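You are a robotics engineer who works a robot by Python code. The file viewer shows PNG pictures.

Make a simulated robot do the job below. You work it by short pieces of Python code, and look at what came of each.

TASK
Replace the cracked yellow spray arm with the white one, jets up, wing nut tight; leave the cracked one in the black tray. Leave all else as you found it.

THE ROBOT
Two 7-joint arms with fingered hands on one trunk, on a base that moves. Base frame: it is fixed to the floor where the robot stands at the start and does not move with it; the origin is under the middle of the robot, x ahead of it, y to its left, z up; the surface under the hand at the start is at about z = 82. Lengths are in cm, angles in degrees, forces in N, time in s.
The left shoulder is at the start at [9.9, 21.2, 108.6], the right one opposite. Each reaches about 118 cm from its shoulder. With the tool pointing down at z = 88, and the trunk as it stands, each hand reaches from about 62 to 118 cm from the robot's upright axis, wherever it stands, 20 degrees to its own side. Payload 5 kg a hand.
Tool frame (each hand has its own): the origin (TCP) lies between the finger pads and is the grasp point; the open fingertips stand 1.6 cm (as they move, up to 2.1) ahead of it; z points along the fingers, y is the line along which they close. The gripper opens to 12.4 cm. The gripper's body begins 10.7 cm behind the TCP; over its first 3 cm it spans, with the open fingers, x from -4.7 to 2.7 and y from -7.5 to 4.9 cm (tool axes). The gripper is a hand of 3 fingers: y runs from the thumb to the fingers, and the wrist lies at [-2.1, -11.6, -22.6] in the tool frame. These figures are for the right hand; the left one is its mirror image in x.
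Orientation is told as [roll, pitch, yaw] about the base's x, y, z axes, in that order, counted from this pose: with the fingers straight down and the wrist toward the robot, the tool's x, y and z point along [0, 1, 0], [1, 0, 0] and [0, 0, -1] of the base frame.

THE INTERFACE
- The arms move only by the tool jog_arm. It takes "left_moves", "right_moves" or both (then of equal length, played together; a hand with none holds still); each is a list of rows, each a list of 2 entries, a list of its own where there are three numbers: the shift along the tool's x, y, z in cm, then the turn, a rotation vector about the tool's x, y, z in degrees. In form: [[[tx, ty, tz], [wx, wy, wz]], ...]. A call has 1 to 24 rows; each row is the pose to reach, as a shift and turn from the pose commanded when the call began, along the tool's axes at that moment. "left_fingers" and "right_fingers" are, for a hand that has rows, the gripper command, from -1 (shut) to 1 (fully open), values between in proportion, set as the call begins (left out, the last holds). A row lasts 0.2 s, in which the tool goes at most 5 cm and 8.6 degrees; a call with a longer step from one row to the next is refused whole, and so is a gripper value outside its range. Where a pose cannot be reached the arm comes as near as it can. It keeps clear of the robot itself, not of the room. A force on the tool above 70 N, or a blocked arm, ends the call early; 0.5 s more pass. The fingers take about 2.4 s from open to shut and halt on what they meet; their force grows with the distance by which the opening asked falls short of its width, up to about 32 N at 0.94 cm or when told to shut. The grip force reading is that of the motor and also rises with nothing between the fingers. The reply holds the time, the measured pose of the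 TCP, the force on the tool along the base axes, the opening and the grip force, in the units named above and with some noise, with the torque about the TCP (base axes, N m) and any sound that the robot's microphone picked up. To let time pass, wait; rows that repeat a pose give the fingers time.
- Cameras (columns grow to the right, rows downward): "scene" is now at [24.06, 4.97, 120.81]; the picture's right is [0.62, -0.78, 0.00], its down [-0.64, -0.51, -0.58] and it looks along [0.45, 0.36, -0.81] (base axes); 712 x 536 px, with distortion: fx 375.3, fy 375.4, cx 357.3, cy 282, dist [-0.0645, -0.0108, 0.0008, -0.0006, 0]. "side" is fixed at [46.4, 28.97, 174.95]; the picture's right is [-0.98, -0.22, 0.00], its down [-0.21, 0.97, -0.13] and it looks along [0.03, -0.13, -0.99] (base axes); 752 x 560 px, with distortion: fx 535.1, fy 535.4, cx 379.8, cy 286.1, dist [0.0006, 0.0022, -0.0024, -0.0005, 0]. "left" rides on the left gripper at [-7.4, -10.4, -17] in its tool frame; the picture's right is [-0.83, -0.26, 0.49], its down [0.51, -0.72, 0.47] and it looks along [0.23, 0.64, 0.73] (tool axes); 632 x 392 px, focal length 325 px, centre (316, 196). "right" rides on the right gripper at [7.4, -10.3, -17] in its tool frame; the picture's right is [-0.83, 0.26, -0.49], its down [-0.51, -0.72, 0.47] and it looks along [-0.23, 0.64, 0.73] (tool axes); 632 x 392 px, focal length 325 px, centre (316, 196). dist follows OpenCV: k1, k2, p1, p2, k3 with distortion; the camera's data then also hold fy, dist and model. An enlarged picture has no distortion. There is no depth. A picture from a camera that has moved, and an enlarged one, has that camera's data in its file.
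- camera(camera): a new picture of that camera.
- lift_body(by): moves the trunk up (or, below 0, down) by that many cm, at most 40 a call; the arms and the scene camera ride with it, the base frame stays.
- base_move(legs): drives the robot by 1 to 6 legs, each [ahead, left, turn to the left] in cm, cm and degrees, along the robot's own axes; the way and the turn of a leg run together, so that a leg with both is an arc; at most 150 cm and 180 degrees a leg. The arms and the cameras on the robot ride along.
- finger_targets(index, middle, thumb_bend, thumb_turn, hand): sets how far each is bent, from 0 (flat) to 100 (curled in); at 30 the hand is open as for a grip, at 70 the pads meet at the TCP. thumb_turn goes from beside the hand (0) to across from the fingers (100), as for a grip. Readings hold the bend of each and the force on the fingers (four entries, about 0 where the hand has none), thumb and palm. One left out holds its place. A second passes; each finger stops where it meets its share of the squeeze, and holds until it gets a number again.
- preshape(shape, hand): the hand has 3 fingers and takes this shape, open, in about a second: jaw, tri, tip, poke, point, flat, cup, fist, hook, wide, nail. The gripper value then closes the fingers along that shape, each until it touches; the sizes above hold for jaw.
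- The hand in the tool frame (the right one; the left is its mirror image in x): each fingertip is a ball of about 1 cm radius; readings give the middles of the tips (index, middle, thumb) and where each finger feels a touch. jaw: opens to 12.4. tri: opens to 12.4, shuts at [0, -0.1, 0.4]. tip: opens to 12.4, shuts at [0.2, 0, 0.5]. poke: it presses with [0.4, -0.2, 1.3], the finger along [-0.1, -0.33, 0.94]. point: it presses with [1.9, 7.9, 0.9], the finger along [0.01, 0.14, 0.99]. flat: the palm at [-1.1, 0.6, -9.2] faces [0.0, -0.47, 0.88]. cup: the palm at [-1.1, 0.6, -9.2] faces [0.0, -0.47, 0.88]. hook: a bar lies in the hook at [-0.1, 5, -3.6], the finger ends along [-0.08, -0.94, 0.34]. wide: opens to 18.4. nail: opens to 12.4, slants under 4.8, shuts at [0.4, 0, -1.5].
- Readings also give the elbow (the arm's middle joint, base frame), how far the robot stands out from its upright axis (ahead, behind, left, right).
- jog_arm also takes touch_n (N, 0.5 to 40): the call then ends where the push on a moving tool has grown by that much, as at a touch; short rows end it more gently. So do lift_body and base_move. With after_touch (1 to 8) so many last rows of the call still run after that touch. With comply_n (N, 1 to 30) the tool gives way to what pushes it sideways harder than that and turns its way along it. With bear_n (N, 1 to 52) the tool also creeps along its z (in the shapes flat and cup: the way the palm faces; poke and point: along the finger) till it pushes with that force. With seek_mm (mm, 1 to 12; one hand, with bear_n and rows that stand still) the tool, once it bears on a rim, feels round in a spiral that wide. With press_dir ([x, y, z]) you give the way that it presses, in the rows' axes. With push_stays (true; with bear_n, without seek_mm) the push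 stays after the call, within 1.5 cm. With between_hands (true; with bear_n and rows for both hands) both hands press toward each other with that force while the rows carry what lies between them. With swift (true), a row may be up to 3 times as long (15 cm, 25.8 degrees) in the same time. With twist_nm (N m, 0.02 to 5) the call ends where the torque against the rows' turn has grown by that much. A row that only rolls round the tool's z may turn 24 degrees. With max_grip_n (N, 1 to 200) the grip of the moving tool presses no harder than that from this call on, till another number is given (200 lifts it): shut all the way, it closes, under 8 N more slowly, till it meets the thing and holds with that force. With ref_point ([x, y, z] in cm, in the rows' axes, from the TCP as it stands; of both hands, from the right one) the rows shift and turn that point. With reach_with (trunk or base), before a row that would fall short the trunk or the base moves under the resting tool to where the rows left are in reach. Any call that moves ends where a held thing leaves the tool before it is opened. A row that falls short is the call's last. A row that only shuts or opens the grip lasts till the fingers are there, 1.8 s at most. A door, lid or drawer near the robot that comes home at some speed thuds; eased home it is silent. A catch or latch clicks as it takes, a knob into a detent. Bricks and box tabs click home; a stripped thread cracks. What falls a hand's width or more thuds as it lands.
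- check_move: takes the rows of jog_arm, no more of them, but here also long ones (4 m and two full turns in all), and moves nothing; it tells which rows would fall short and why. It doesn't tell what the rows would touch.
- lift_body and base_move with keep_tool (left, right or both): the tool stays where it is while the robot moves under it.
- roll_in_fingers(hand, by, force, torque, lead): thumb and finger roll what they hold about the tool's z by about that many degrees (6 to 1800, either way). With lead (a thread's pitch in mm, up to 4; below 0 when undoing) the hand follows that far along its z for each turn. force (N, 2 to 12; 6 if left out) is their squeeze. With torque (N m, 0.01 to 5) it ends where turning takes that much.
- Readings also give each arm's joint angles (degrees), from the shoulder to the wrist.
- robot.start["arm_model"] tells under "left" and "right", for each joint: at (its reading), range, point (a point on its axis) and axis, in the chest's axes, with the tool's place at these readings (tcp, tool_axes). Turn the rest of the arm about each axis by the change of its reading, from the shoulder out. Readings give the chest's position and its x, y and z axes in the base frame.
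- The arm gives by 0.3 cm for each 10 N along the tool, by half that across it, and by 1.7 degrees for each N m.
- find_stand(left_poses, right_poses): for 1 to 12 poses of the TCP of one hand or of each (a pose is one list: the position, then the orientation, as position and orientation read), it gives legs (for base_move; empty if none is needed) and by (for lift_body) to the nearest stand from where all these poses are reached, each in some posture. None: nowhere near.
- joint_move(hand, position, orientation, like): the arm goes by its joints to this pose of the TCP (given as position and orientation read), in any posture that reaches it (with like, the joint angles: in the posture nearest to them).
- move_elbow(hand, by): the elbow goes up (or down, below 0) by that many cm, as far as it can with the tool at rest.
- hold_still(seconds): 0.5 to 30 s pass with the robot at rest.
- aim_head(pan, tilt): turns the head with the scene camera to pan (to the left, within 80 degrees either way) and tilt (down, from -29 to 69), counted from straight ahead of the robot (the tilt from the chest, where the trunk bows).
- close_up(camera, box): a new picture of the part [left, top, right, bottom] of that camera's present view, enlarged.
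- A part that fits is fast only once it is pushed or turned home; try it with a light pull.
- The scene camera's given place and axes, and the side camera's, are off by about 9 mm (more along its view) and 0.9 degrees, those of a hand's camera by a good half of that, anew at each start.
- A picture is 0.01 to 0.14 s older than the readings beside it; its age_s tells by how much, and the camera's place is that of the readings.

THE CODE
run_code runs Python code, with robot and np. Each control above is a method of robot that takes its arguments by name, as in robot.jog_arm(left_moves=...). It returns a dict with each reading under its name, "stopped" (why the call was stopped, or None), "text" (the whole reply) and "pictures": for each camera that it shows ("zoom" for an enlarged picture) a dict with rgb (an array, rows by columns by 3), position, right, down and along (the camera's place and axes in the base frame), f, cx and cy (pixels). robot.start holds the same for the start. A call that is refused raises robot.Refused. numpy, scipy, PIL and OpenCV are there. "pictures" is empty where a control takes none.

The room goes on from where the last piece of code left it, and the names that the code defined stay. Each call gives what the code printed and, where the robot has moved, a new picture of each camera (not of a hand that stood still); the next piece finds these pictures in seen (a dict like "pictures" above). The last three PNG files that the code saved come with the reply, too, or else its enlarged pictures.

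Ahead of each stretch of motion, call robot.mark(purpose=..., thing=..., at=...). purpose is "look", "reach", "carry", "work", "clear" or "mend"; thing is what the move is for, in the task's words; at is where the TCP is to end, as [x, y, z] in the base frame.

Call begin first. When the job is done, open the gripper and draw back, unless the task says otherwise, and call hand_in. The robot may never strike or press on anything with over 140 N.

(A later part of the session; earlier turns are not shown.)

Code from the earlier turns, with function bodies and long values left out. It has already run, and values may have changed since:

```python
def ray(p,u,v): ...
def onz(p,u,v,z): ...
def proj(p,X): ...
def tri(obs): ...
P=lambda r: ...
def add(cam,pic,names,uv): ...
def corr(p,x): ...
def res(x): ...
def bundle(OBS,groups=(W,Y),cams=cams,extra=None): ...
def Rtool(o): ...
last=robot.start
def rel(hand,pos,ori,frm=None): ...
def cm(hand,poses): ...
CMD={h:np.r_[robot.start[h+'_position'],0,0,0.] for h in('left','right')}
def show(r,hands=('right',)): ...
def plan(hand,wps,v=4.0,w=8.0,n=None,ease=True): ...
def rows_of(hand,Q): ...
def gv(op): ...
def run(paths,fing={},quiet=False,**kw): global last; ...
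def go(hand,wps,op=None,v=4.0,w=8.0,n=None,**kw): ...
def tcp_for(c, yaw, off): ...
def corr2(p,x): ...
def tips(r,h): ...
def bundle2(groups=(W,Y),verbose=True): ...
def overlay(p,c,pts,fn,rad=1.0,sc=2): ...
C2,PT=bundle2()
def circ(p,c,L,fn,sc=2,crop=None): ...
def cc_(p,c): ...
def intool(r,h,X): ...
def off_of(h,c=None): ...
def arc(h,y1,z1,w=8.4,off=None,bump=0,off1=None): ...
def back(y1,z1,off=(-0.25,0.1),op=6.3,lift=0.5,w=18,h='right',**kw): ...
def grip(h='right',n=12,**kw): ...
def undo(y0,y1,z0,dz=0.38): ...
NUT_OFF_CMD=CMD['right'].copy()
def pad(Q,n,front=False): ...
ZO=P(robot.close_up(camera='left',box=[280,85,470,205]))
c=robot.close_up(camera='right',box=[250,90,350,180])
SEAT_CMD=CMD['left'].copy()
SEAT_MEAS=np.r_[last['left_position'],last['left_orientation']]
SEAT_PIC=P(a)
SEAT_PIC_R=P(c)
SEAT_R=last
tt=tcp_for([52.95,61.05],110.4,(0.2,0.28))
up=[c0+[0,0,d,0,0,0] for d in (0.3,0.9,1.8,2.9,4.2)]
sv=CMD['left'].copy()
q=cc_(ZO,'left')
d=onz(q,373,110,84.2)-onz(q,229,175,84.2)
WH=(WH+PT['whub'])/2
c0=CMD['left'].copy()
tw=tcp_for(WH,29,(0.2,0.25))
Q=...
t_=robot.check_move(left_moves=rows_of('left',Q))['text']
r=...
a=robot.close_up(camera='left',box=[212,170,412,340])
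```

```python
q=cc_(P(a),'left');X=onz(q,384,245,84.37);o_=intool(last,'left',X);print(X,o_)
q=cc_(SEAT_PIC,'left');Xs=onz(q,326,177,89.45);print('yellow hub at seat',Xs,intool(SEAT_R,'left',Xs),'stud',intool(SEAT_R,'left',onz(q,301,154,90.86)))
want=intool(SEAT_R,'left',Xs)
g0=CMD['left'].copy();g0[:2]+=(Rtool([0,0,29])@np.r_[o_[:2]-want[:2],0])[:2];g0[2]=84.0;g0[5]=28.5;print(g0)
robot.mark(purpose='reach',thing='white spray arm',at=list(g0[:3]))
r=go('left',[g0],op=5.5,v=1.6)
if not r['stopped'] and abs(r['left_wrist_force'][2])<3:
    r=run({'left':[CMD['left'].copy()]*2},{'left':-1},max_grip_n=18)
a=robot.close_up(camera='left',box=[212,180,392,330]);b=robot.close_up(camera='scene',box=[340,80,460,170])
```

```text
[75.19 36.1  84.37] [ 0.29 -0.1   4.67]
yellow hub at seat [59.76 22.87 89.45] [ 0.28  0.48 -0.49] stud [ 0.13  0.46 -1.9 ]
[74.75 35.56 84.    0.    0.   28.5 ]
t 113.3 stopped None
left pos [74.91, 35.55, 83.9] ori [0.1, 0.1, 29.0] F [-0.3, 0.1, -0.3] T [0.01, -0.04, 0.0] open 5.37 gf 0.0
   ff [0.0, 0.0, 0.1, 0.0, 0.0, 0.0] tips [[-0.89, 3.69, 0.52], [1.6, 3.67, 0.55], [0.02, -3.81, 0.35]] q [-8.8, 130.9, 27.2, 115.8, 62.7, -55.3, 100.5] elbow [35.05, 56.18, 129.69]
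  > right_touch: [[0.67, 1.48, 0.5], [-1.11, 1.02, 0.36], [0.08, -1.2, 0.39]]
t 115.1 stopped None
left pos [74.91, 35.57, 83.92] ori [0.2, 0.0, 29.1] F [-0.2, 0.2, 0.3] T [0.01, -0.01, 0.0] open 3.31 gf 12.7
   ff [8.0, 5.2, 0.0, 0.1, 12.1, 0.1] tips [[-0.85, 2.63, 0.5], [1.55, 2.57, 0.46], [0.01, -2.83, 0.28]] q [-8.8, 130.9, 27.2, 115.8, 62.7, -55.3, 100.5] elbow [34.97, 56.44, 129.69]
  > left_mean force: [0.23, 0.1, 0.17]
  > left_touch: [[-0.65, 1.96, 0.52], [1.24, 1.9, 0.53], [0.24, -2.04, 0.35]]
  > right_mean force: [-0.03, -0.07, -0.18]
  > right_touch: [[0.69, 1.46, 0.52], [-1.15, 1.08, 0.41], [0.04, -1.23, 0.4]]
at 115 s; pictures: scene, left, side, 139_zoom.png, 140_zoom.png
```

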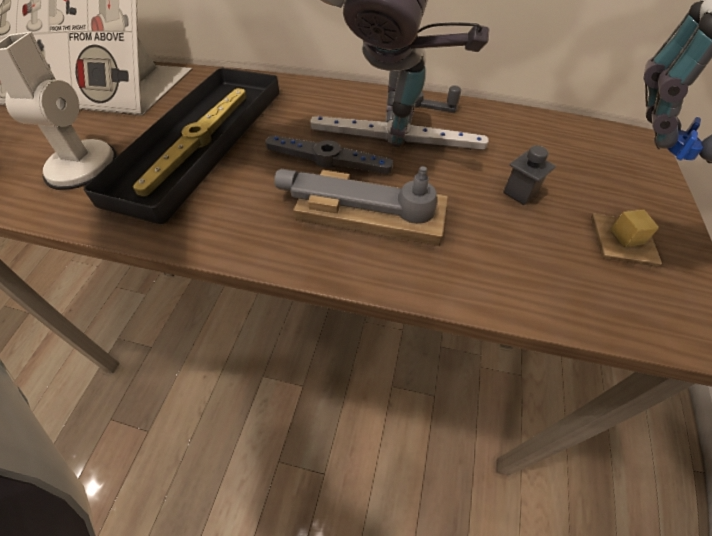

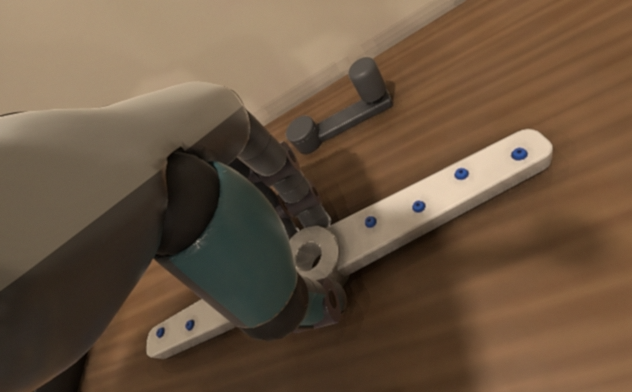

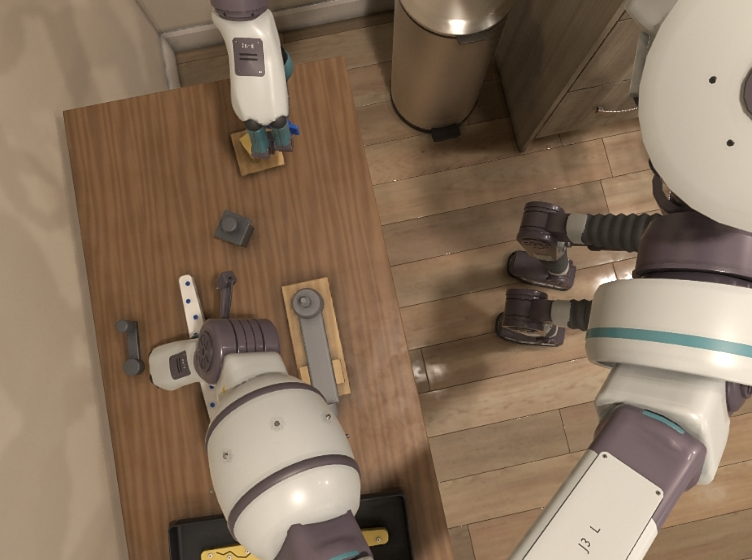

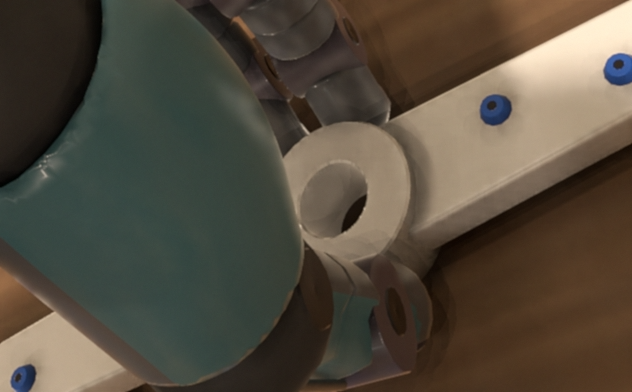

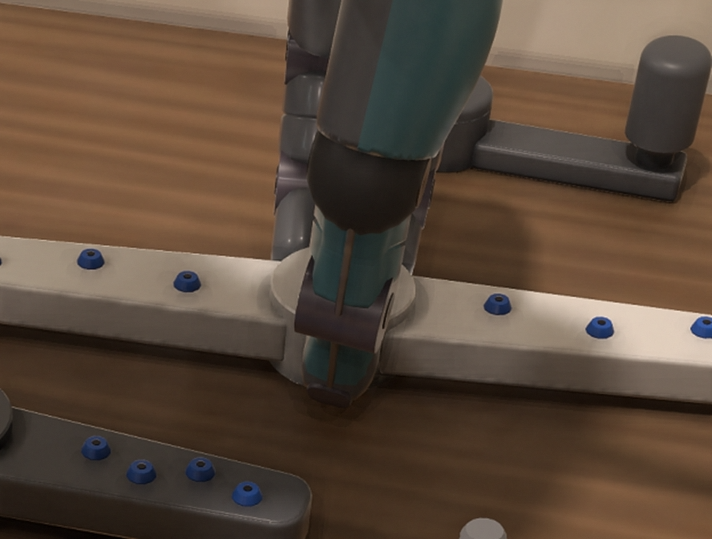

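```python
q=cc_(P(a),'left');oW=intool(last,'left',onz(q,333,199,84.37));print(oW)
STUD_L=np.array([59.72,22.78])   # the stud as the left arm read it with the yellow hub seated
tw=tcp_for(STUD_L,24,oW[:2]);print(tw)
c0=CMD['left'].copy()
robot.mark(purpose='carry',thing='white spray arm',at=[tw[0],tw[1],88.9])
Q=plan('left',[[c0[0]-.1,c0[1]-.1,87,0,0,28.5],[c0[0]-2,c0[1]-1.5,92.8,0,0,28],[67,28.6,95.2,0,0,26],[tw[0]+.8,tw[1]+.7,94.6,0,0,24.2],[tw[0],tw[1],93.2,0,0,24]],v=3.0,w=7)
t_=robot.check_move(left_moves=rows_of('left',Q))['text'];print(len(Q),t_)
if 'every row' in t_:r=run({'left':Q})
a=robot.close_up(camera='left',box=[212,180,392,330]);b=robot.close_up(camera='scene',box=[370,120,490,220]);c=robot.close_up(camera='right',box=[250,80,350,170])
```

```text
[ 0.25 -0.28 -0.45]
[60.08 22.67]
11 every row is in reach
left fingertips at the last pose, as now bent (base frame): [[63.0, 23.0, 92.8], [61.9, 25.1, 92.8], [57.8, 21.5, 93.0]]
t 117.7 stopped None
left pos [60.18, 22.69, 93.25] ori [0.1, 0.1, 24.4] F [-0.1, 0.0, 0.0] T [-0.02, 0.04, -0.01] open 3.24 gf 17.6
   ff [10.9, 6.8, 0.0, 0.0, 16.3, 0.0] tips [[-0.88, 2.59, 0.54], [1.55, 2.57, 0.46], [0.01, -2.83, 0.28]] q [4.8, 134.7, 33.2, 138.2, 71.5, -66.3, 110.6] elbow [30.54, 53.63, 137.4]
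  > left_touch: [[-0.59, 1.79, 0.56], [1.19, 1.79, 0.51], [0.24, -2.03, 0.32]]
  > right_touch: [[0.7, 1.48, 0.48], [-1.09, 1.09, 0.38], [0.1, -1.16, 0.39]]
at 118 s; pictures: scene, left, side, 144_zoom.png, 145_zoom.png, 146_zoom.png
```

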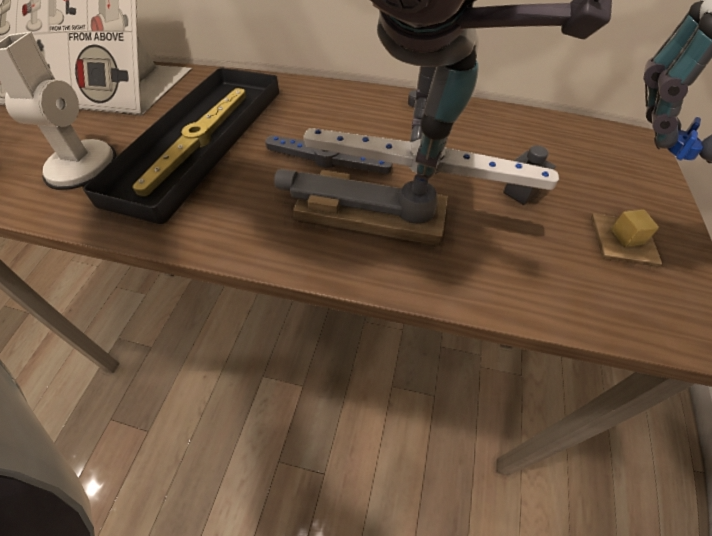

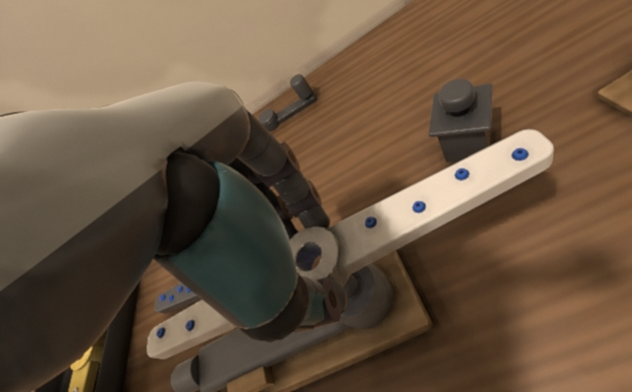

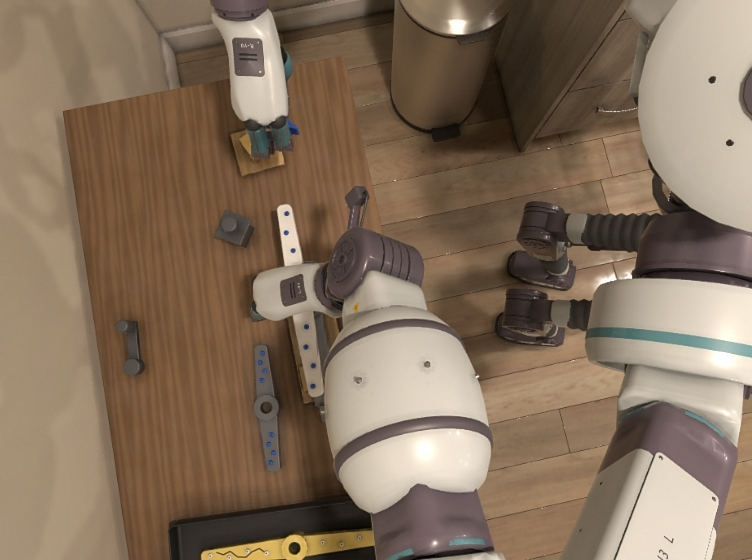

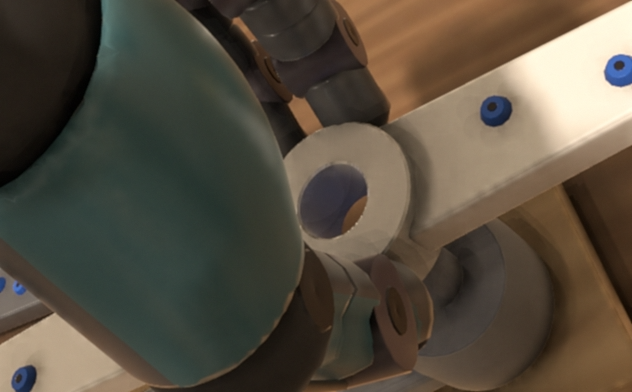

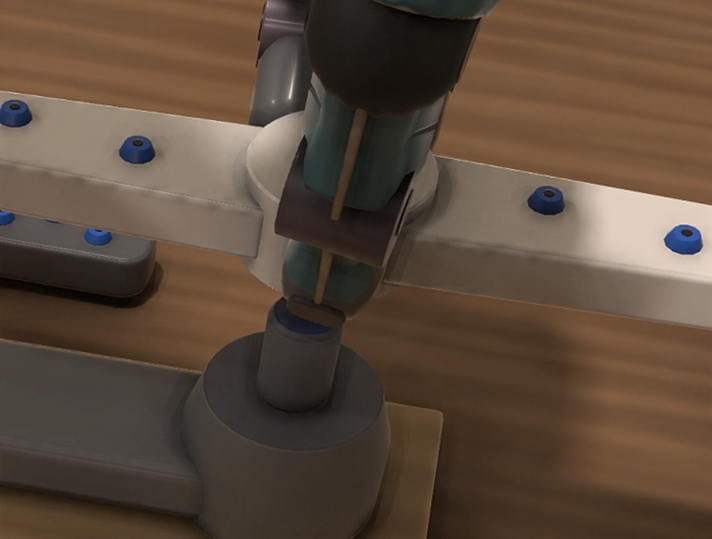

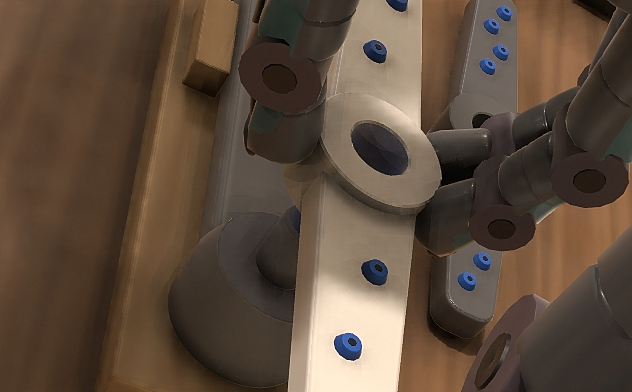

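```python
Xw=tri([(cc_(P(a),'left'),333,200),(cc_(P(c),'right'),380,147)]);print('white bore',Xw)
Xy=tri([(cc_(SEAT_PIC,'left'),326,177),(cc_(SEAT_PIC_R,'right'),310,183)]);print('yellow bore',Xy)
Xs=tri([(cc_(SEAT_PIC,'left'),301,154),(cc_(SEAT_PIC_R,'right'),328,157)]);print('stud',Xs)
sc=cc_(P(b),'scene');print('scene: hub',onz(sc,342,165,Xw[0][2]),'boss top',onz(sc,295,390,87.2))
L=[(Xs[0][0],Xs[0][1],z,rad) for z,rad in((93.7,2.1),(93.7,.97),(87.2,2.15),(89.3,.88))]
circ(P(b),'scene',L,'o1.png');circ(P(c),'right',L,'o2.png');circ(P(a),'left',L,'o3.png')
```

```text
white bore (array([60.29, 23.52, 92.69]), [0.01, 0.01])
yellow bore (array([59.93, 23.38, 88.86]), [0.05, 0.05])
stud (array([59.96, 23.11, 90.41]), [0.0, 0.0])
scene: hub [60.98 23.24 92.69] boss top [59.76 22.8  87.2 ]
at 118 s; pictures: o1.png, o2.png, o3.png
```

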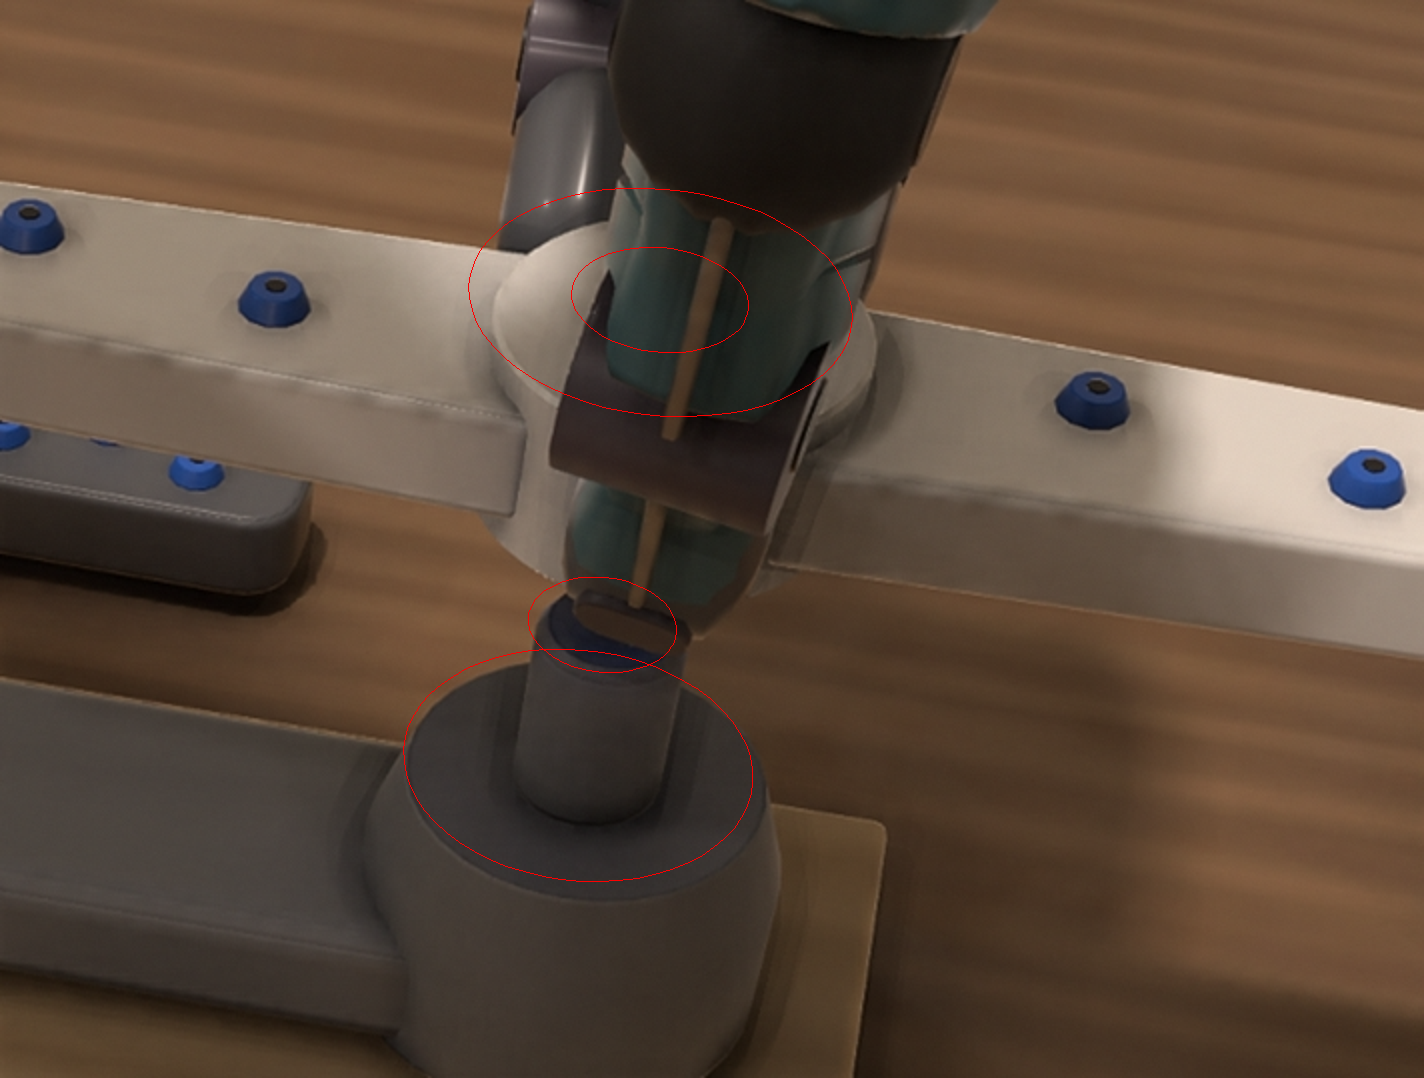

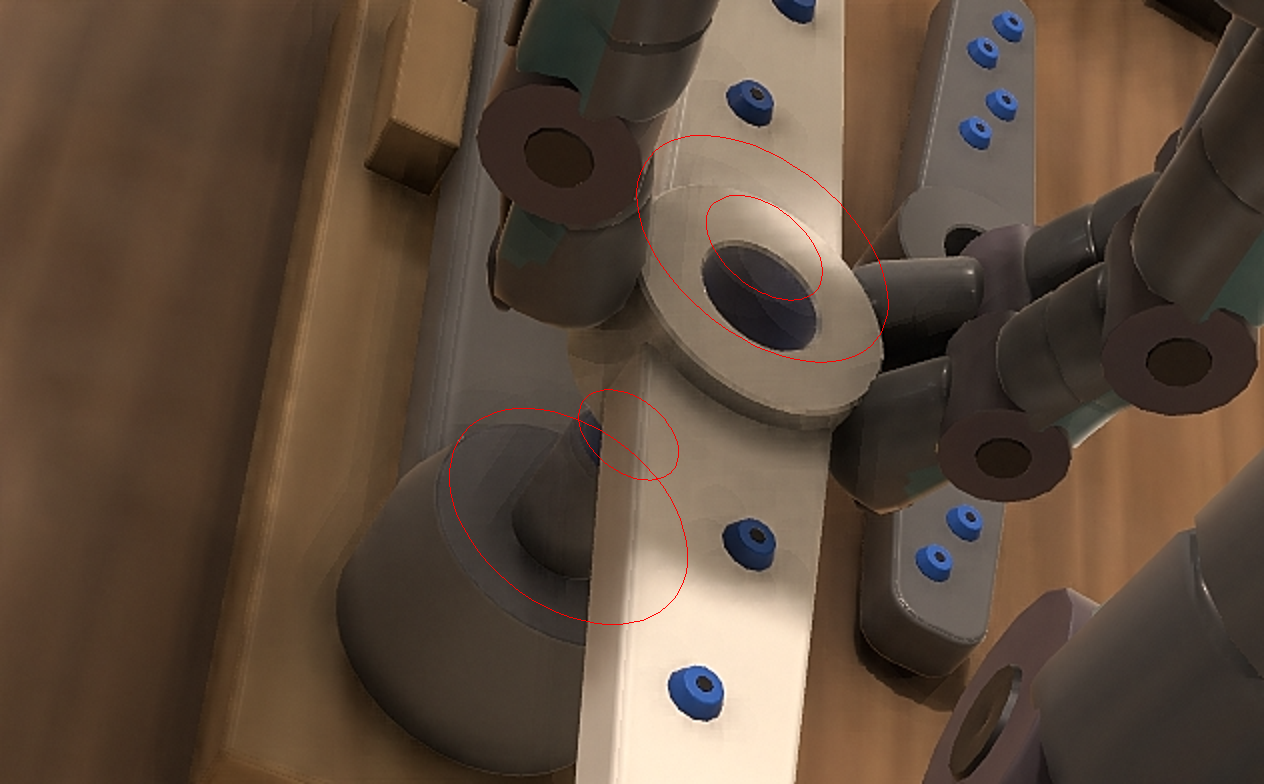

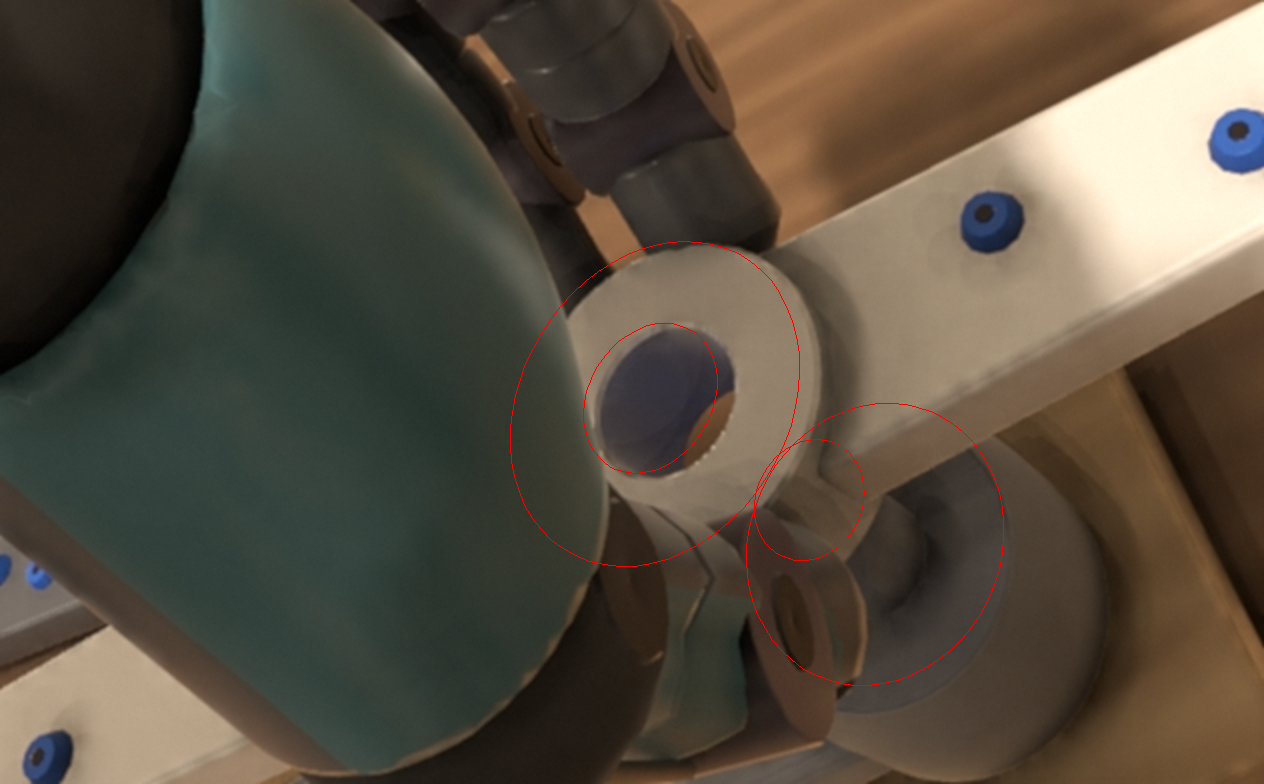

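```python
AX=np.array([59.72,22.8])
pl,pr,ps=cc_(P(a),'left'),cc_(P(c),'right'),cc_(P(b),'scene')
bl=np.array([326,177])-proj(cc_(SEAT_PIC,'left'),[*AX,89.45]);bl2=np.array([301,154])-proj(cc_(SEAT_PIC,'left'),[*AX,90.86])
br=np.array([310,183])-proj(cc_(SEAT_PIC_R,'right'),[*AX,89.45]);br2=np.array([328,157])-proj(cc_(SEAT_PIC_R,'right'),[*AX,90.86])
bs=np.array([294.5,390])-proj(ps,[*AX,87.25])
print(bl,bl2,br,br2,bs)
bl=(bl+bl2)/2;br=(br+br2)/2
obs=[(pl,*(np.array([333,200])-bl)),(pr,*(np.array([380,148])-br)),(ps,*(np.array([342,166])-bs))]
print(tri(obs))
for o in obs:print(onz(*o,93.6)[:2]-AX)
```

```text
[-1.73 -2.04] [ 3.9  -4.15] [6.14 6.52] [3.52 9.1 ] [0.22 0.61]
(array([60.04, 22.93, 93.32]), [0.2, 0.1, 0.12])
[0.12 0.13]
[ 0.4  -0.39]
[ 0.03 -0.15]
at 118 s; pictures: none, as the robot has not moved
```

```python
c0=CMD['left'].copy();c0[0]-=0.17;c0[1]+=0.02
robot.mark(purpose='carry',thing='white spray arm',at=[c0[0],c0[1],88.9])
Q=[np.r_[c0[:2],z,c0[3:]] for z in (92.9,92.4,91.9,91.5,91.1,90.7,90.2,89.7,89.3,89.0,88.75,88.5,88.25)]
r=run({'left':Q},touch_n=6)
a=robot.close_up(camera='left',box=[212,180,392,330]);b=robot.close_up(camera='scene',box=[370,120,490,220]);c=robot.close_up(camera='right',box=[250,90,350,180])
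```

```text
t 120.6 stopped stopped in row 12 (left hand): the force on the tool changed by as much as was asked; the commanded pose now lies on the row's line, as far along as the tool got
left pos [60.06, 22.61, 89.12] ori [0.0, 0.0, 24.4] F [-0.6, 1.5, 0.8] T [0.02, -0.03, 0.0] open 3.26 gf 18.1
   ff [11.4, 7.2, 0.0, 0.0, 16.7, 0.0] tips [[-0.88, 2.59, 0.54], [1.61, 2.38, 0.53], [0.0, -2.94, 0.42]] q [-1.8, 133.3, 34.4, 139.1, 64.9, -68.1, 114.4] elbow [33.0, 54.72, 134.12]
  > left_touch: [[-0.56, 1.79, 0.56], [1.17, 1.76, 0.54], [0.2, -2.05, 0.29]]
  > right_touch: [[0.7, 1.47, 0.49], [-1.18, 1.12, 0.46], [0.11, -1.21, 0.36]]
at 121 s; pictures: scene, left, side, 149_zoom.png, 150_zoom.png, 151_zoom.png
```

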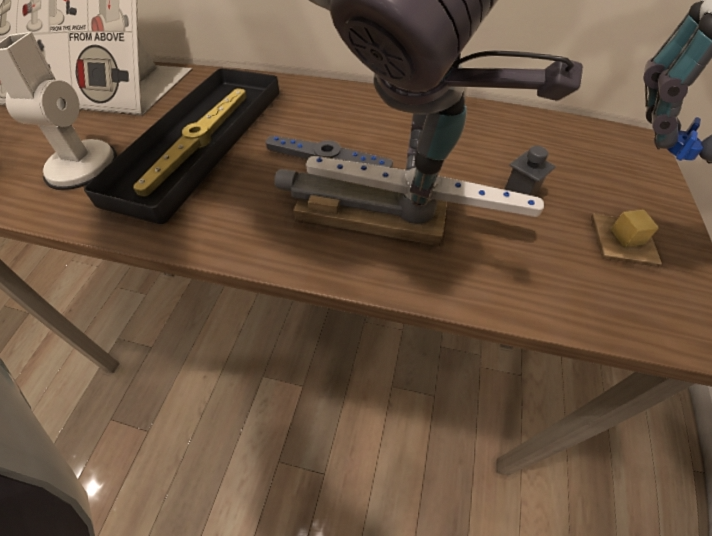

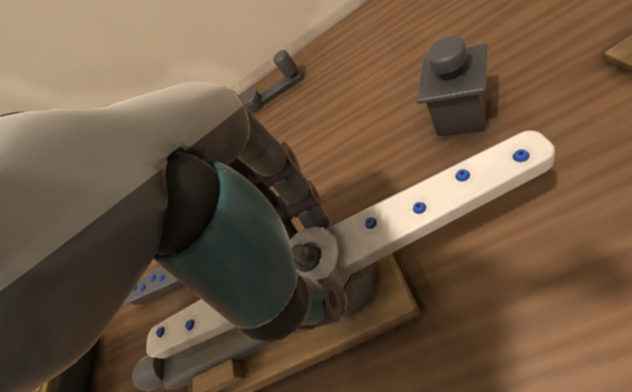

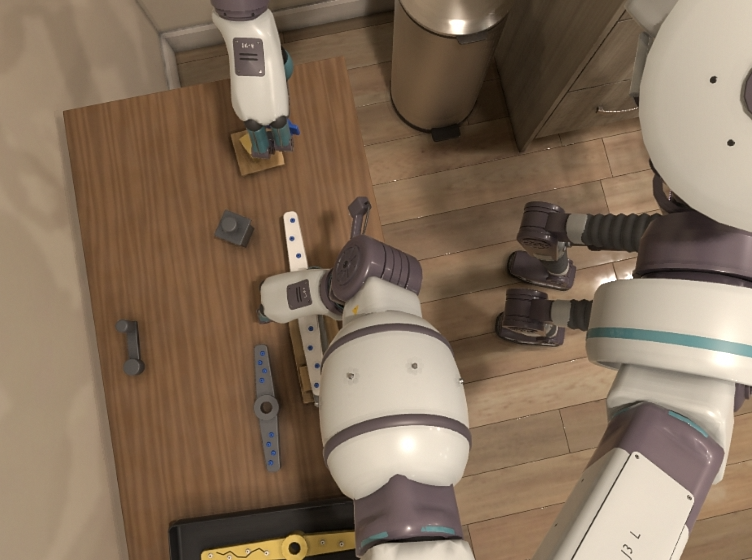

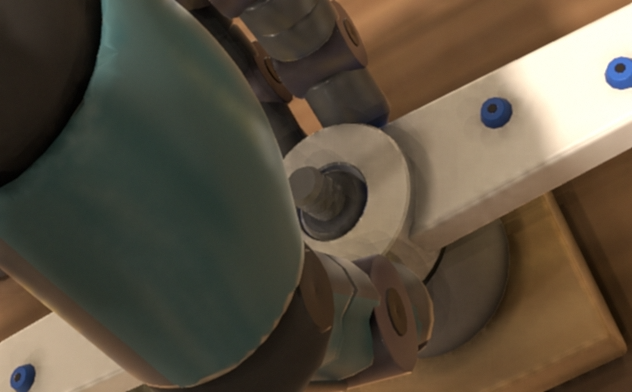

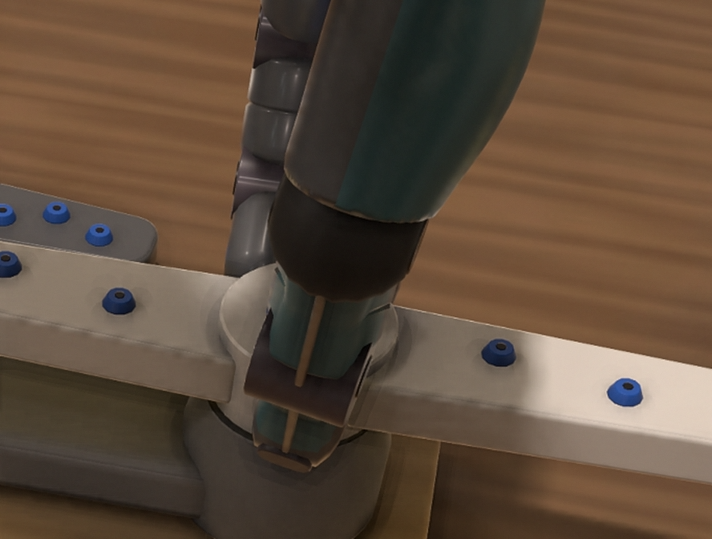

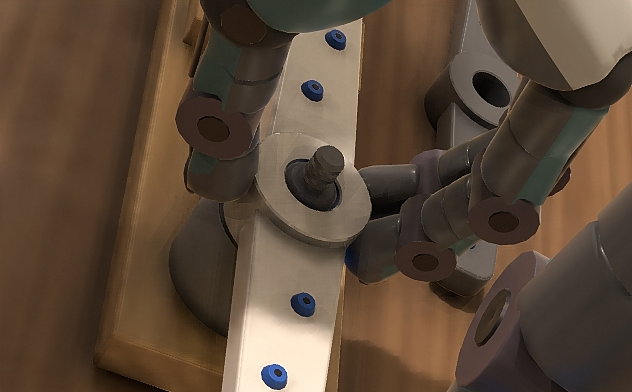

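```python
c0=CMD['left'].copy()
robot.mark(purpose='clear',thing='white spray arm',at=[50,47,110])
r=run({'left':[c0]},{'left':gv(5.6)},quiet=True);print(r['left_opening'],r['left_wrist_force'])
QL=plan('left',[[c0[0],c0[1],93,0,0,24.4],[c0[0]-.8,c0[1]+2,97.5,0,0,22],[54,36,106,0,0,10],[50,47,110,0,0,0]],v=4,w=7)
n0=NUT_OFF_CMD
QR=plan('right',[[63,12,100.5,0,0,128],[n0[0]+.2,n0[1]-1,96.5,0,0,148],[n0[0],n0[1],93.3,0,0,150]],v=3.2,w=6.5)
QR=np.vstack([[CMD['right']]*4,QR]);N=max(len(QR),len(QL));QR,QL=pad(QR,N),pad(QL,N)
t_=robot.check_move(right_moves=rows_of('right',QR),left_moves=rows_of('left',QL))['text'];print(N,t_)
robot.mark(purpose='carry',thing='wing nut',at=[n0[0],n0[1],92.1])
if 'every row' in t_:r=run({'right':QR,'left':QL})
a=robot.close_up(camera='right',box=[240,180,420,330]);b=robot.close_up(camera='scene',box=[370,120,490,220]);c=robot.close_up(camera='left',box=[490,70,632,190])
```

```text
5.38 [-0.6, -0.2, -0.2]
14 every row is in reach
left fingertips at the last pose, as now bent (base frame): [[53.8, 46.2, 109.6], [53.9, 48.6, 109.6], [46.2, 47.0, 109.7]]
right fingertips at the last pose, as now bent (base frame): [[57.7, 23.0, 92.8], [59.3, 25.0, 92.8], [61.7, 21.7, 92.9]]
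t 125.2 stopped None
right pos [59.94, 22.83, 93.21] ori [-0.2, 0.0, 150.0] F [-0.4, 0.6, 0.0] T [0.03, -0.02, 0.0] open 1.86 gf 8.4
   ff [8.8, 3.8, 0.1, 0.0, 10.6, 0.0] tips [[0.86, 2.16, 0.53], [-1.54, 1.76, 0.51], [-0.05, -2.02, 0.43]] q [124.8, 6.3, -80.0, 83.6, 122.7, -87.6, -70.7] elbow [57.88, -22.92, 108.29]
left pos [49.97, 47.13, 110.08] ori [0.3, 0.0, -0.3] F [-0.9, -0.2, -0.1] T [-0.03, -0.02, 0.02] open 5.41 gf 0.2
   ff [0.1, 0.0, 0.0, 0.1, 0.0, 0.0] tips [[-0.78, 3.67, 0.5], [1.67, 3.8, 0.51], [0.03, -3.85, 0.42]] q [44.9, 77.4, 37.6, 128.4, 86.7, -103.9, 30.8] elbow [13.87, 68.18, 101.26]
  > right_touch: [[0.75, 1.51, 0.49], [-1.08, 1.17, 0.5], [0.11, -1.19, 0.39]]
at 125 s; pictures: scene, right, left, side, 156_zoom.png, 157_zoom.png, 158_zoom.png
```

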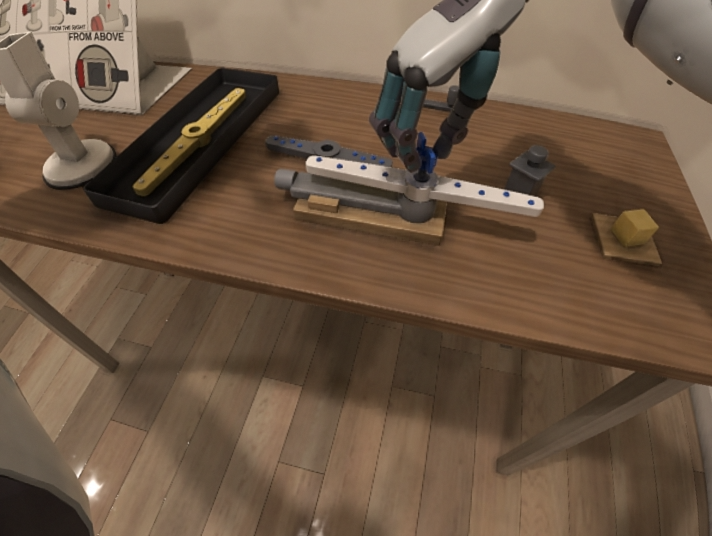

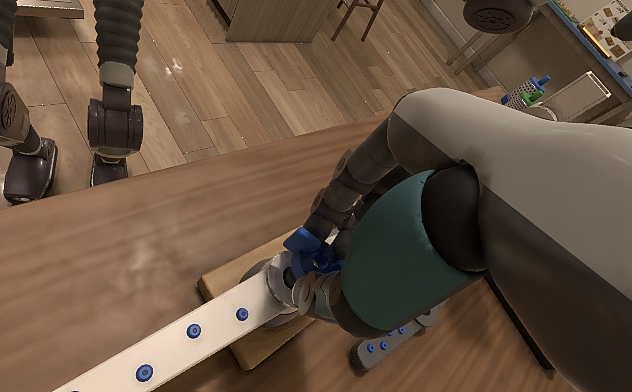

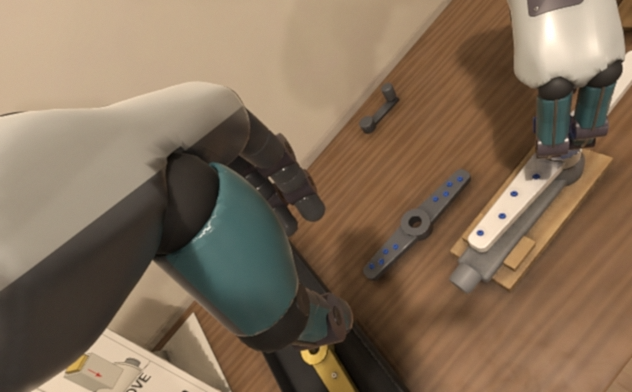

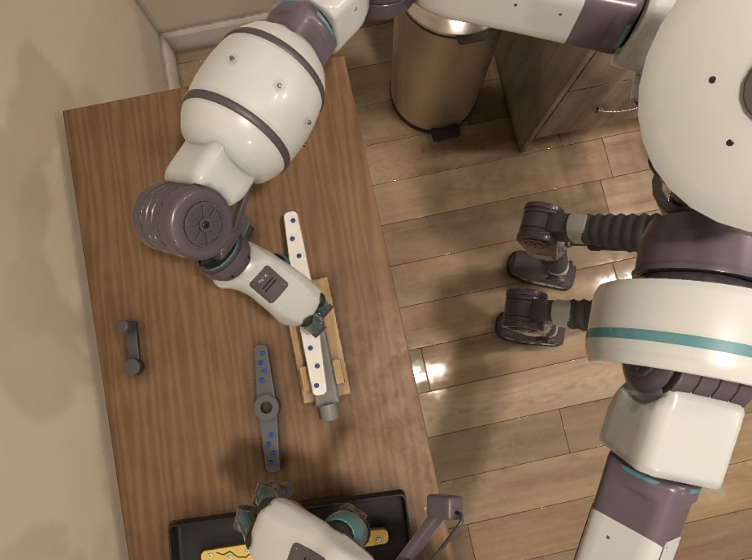

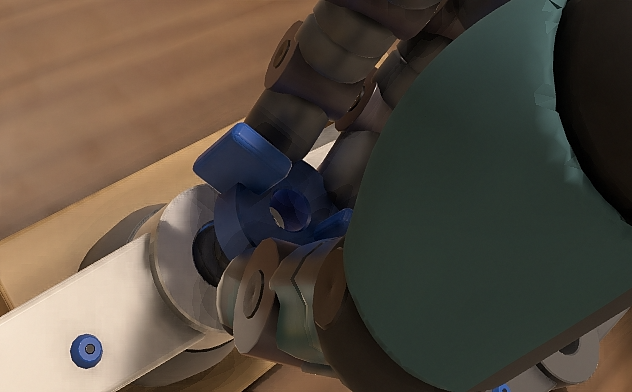

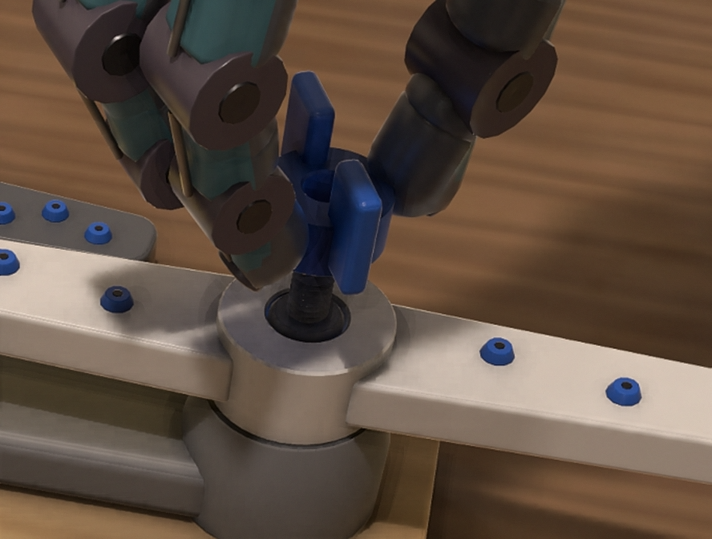

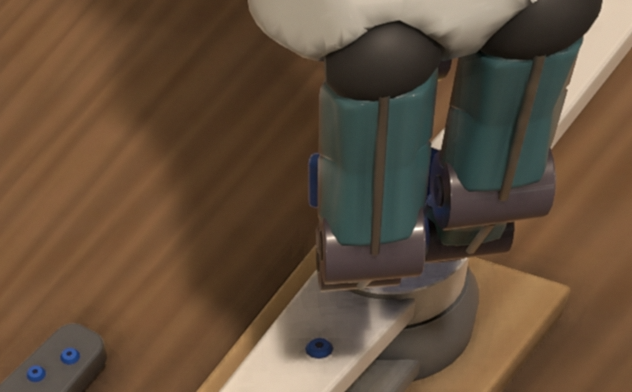

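```python
c0=CMD['right'].copy();c0[0]+=0.03;c0[1]-=0.15
robot.mark(purpose='carry',thing='wing nut',at=[c0[0],c0[1],91.95])
Q=[np.r_[c0[:2],z,c0[3:]] for z in (93.0,92.7,92.45,92.25,92.1,91.95,91.8,91.65,91.5)]
r=run({'right':Q},touch_n=3.5)
a=robot.close_up(camera='right',box=[240,180,420,330]);b=robot.close_up(camera='scene',box=[370,120,490,220])
```

```text
t 127.0 stopped stopped in row 7 (right hand): the force on the tool changed by as much as was asked; the commanded pose now lies on the row's line, as far along as the tool got
right pos [59.97, 22.52, 92.25] ori [-0.2, -0.1, 150.0] F [0.6, -0.6, 0.2] T [-0.01, 0.01, 0.03] open 2.09 gf 11.5
   ff [8.6, 3.4, 0.0, 0.1, 11.0, 0.1] tips [[0.86, 2.16, 0.53], [-1.61, 1.78, 0.47], [0.0, -1.93, 0.35]] q [123.9, 6.6, -80.1, 84.1, 122.0, -87.4, -70.9] elbow [57.65, -22.88, 107.79]
  > right_touch: [[0.73, 1.58, 0.41], [-1.07, 1.23, 0.43], [0.13, -1.18, 0.36]]
at 127 s; pictures: scene, right, side, 161_zoom.png, 162_zoom.png
```

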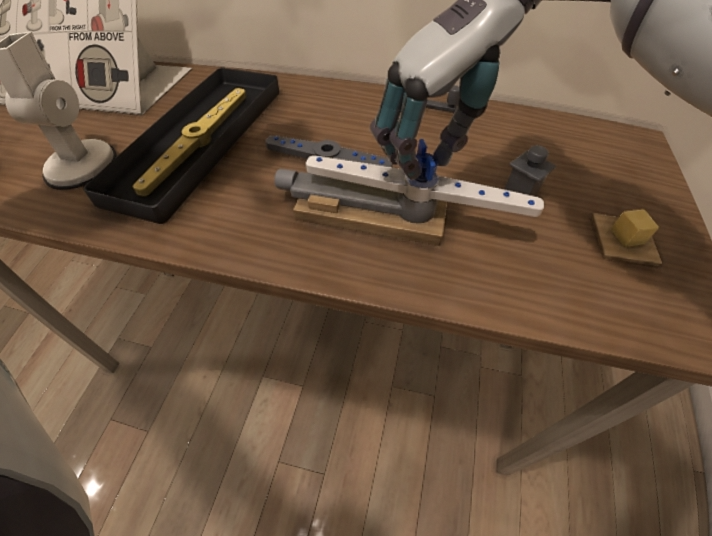

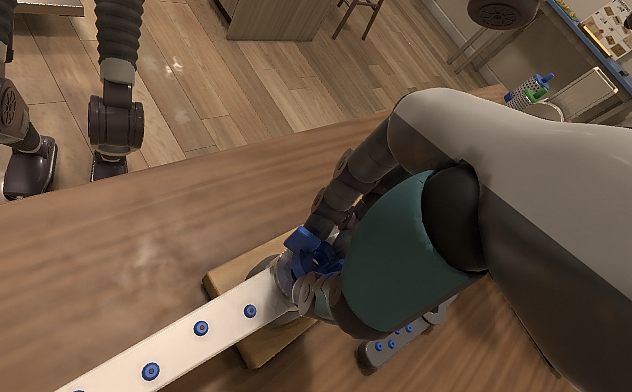

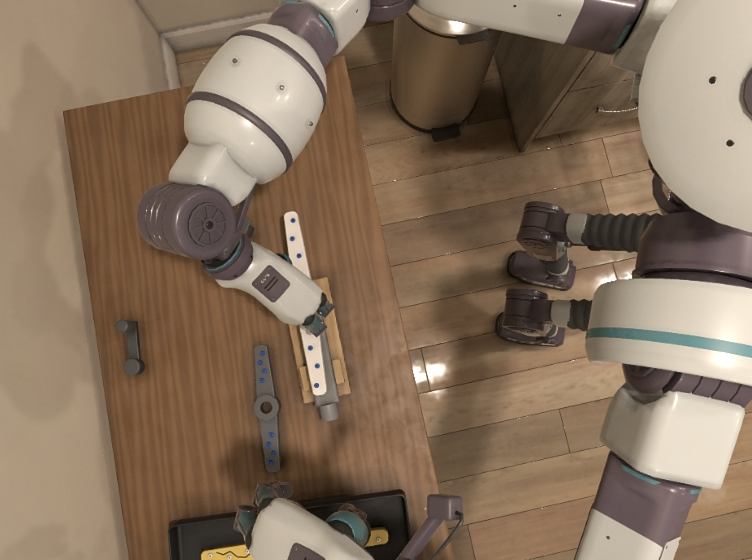

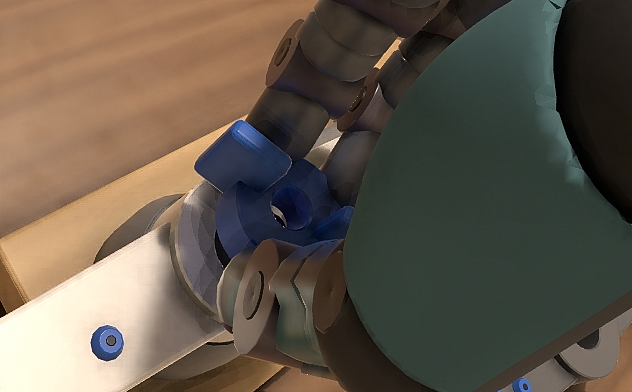

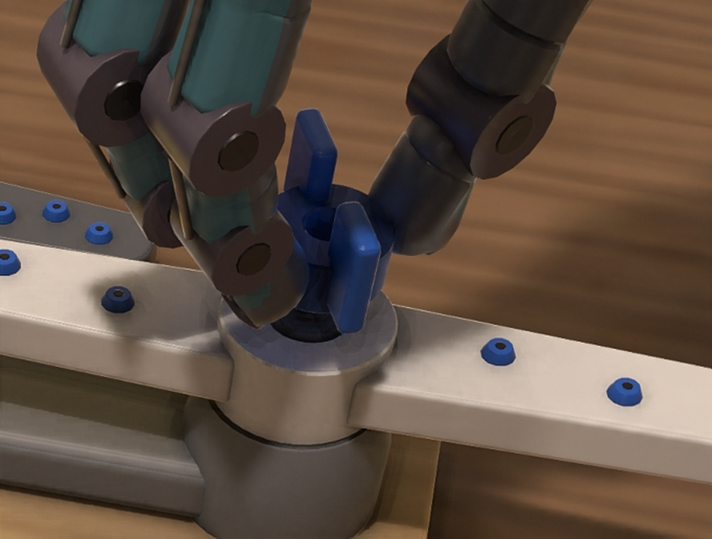

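```python
CMD['right']=np.array([60.14,22.46,92.25,0,0,150.])
robot.mark(purpose='work',thing='wing nut',at=[59.8,23.0,91.9])
first=np.array([60.11,22.58,92.25,0,0,150.])
sv=CMD['right'].copy();CMD['right']=first
Q=np.vstack([[first],arc('right',-32,92.25,w=8.3,off1=(-0.18,0.25))]);CMD['right']=sv
print(len(Q))
r=run({'right':Q},bear_n=4,twist_nm=0.3)
print(r['text'][:300])
a=robot.close_up(camera='right',box=[240,180,420,330]);b=robot.close_up(camera='scene',box=[370,120,490,220])
```

```text
23
t 132.1 stopped None
right pos [59.71, 23.01, 91.71] ori [0.1, 0.2, -32.0] F [-0.6, -3.0, 2.4] T [0.0, 0.04, -0.02] open 1.94 gf 12.1
   ff [9.1, 3.9, 0.0, 0.0, 11.7, 0.0] tips [[0.86, 2.16, 0.53], [-1.66, 1.79, 0.42], [0.08, -2.06, 0.45]] q [132.7, -1.6, -89.0, 104.0, 69.9, -115.4, 131.7] elbow [57.19, -16.42, 114.83]
  > right_touch: [[0.73, 1.52, 0.57], [-1.07, 1.17, 0.5], [0.17, -1.19, 0.26]]
time: 132.1
left_position: [49.94, 47.11, 110.08]
left_orientation: [0.3, 0.0, -0.3]
left_wrist_force: [-0.6, 0.1, -0.4]
left_wrist_torque: [0.02, 0.01, -0.04]
left_opening: 5.41
left_gripper_force: 0.1
left_shape: jaw
left_bend: [52.0, 52.0, 54.0, 100.0]
left_finger forces: [0.1, 0.1, 0.0, 0.1, 0.0
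at 132 s; pictures: scene, right, side, 165_zoom.png, 166_zoom.png
```

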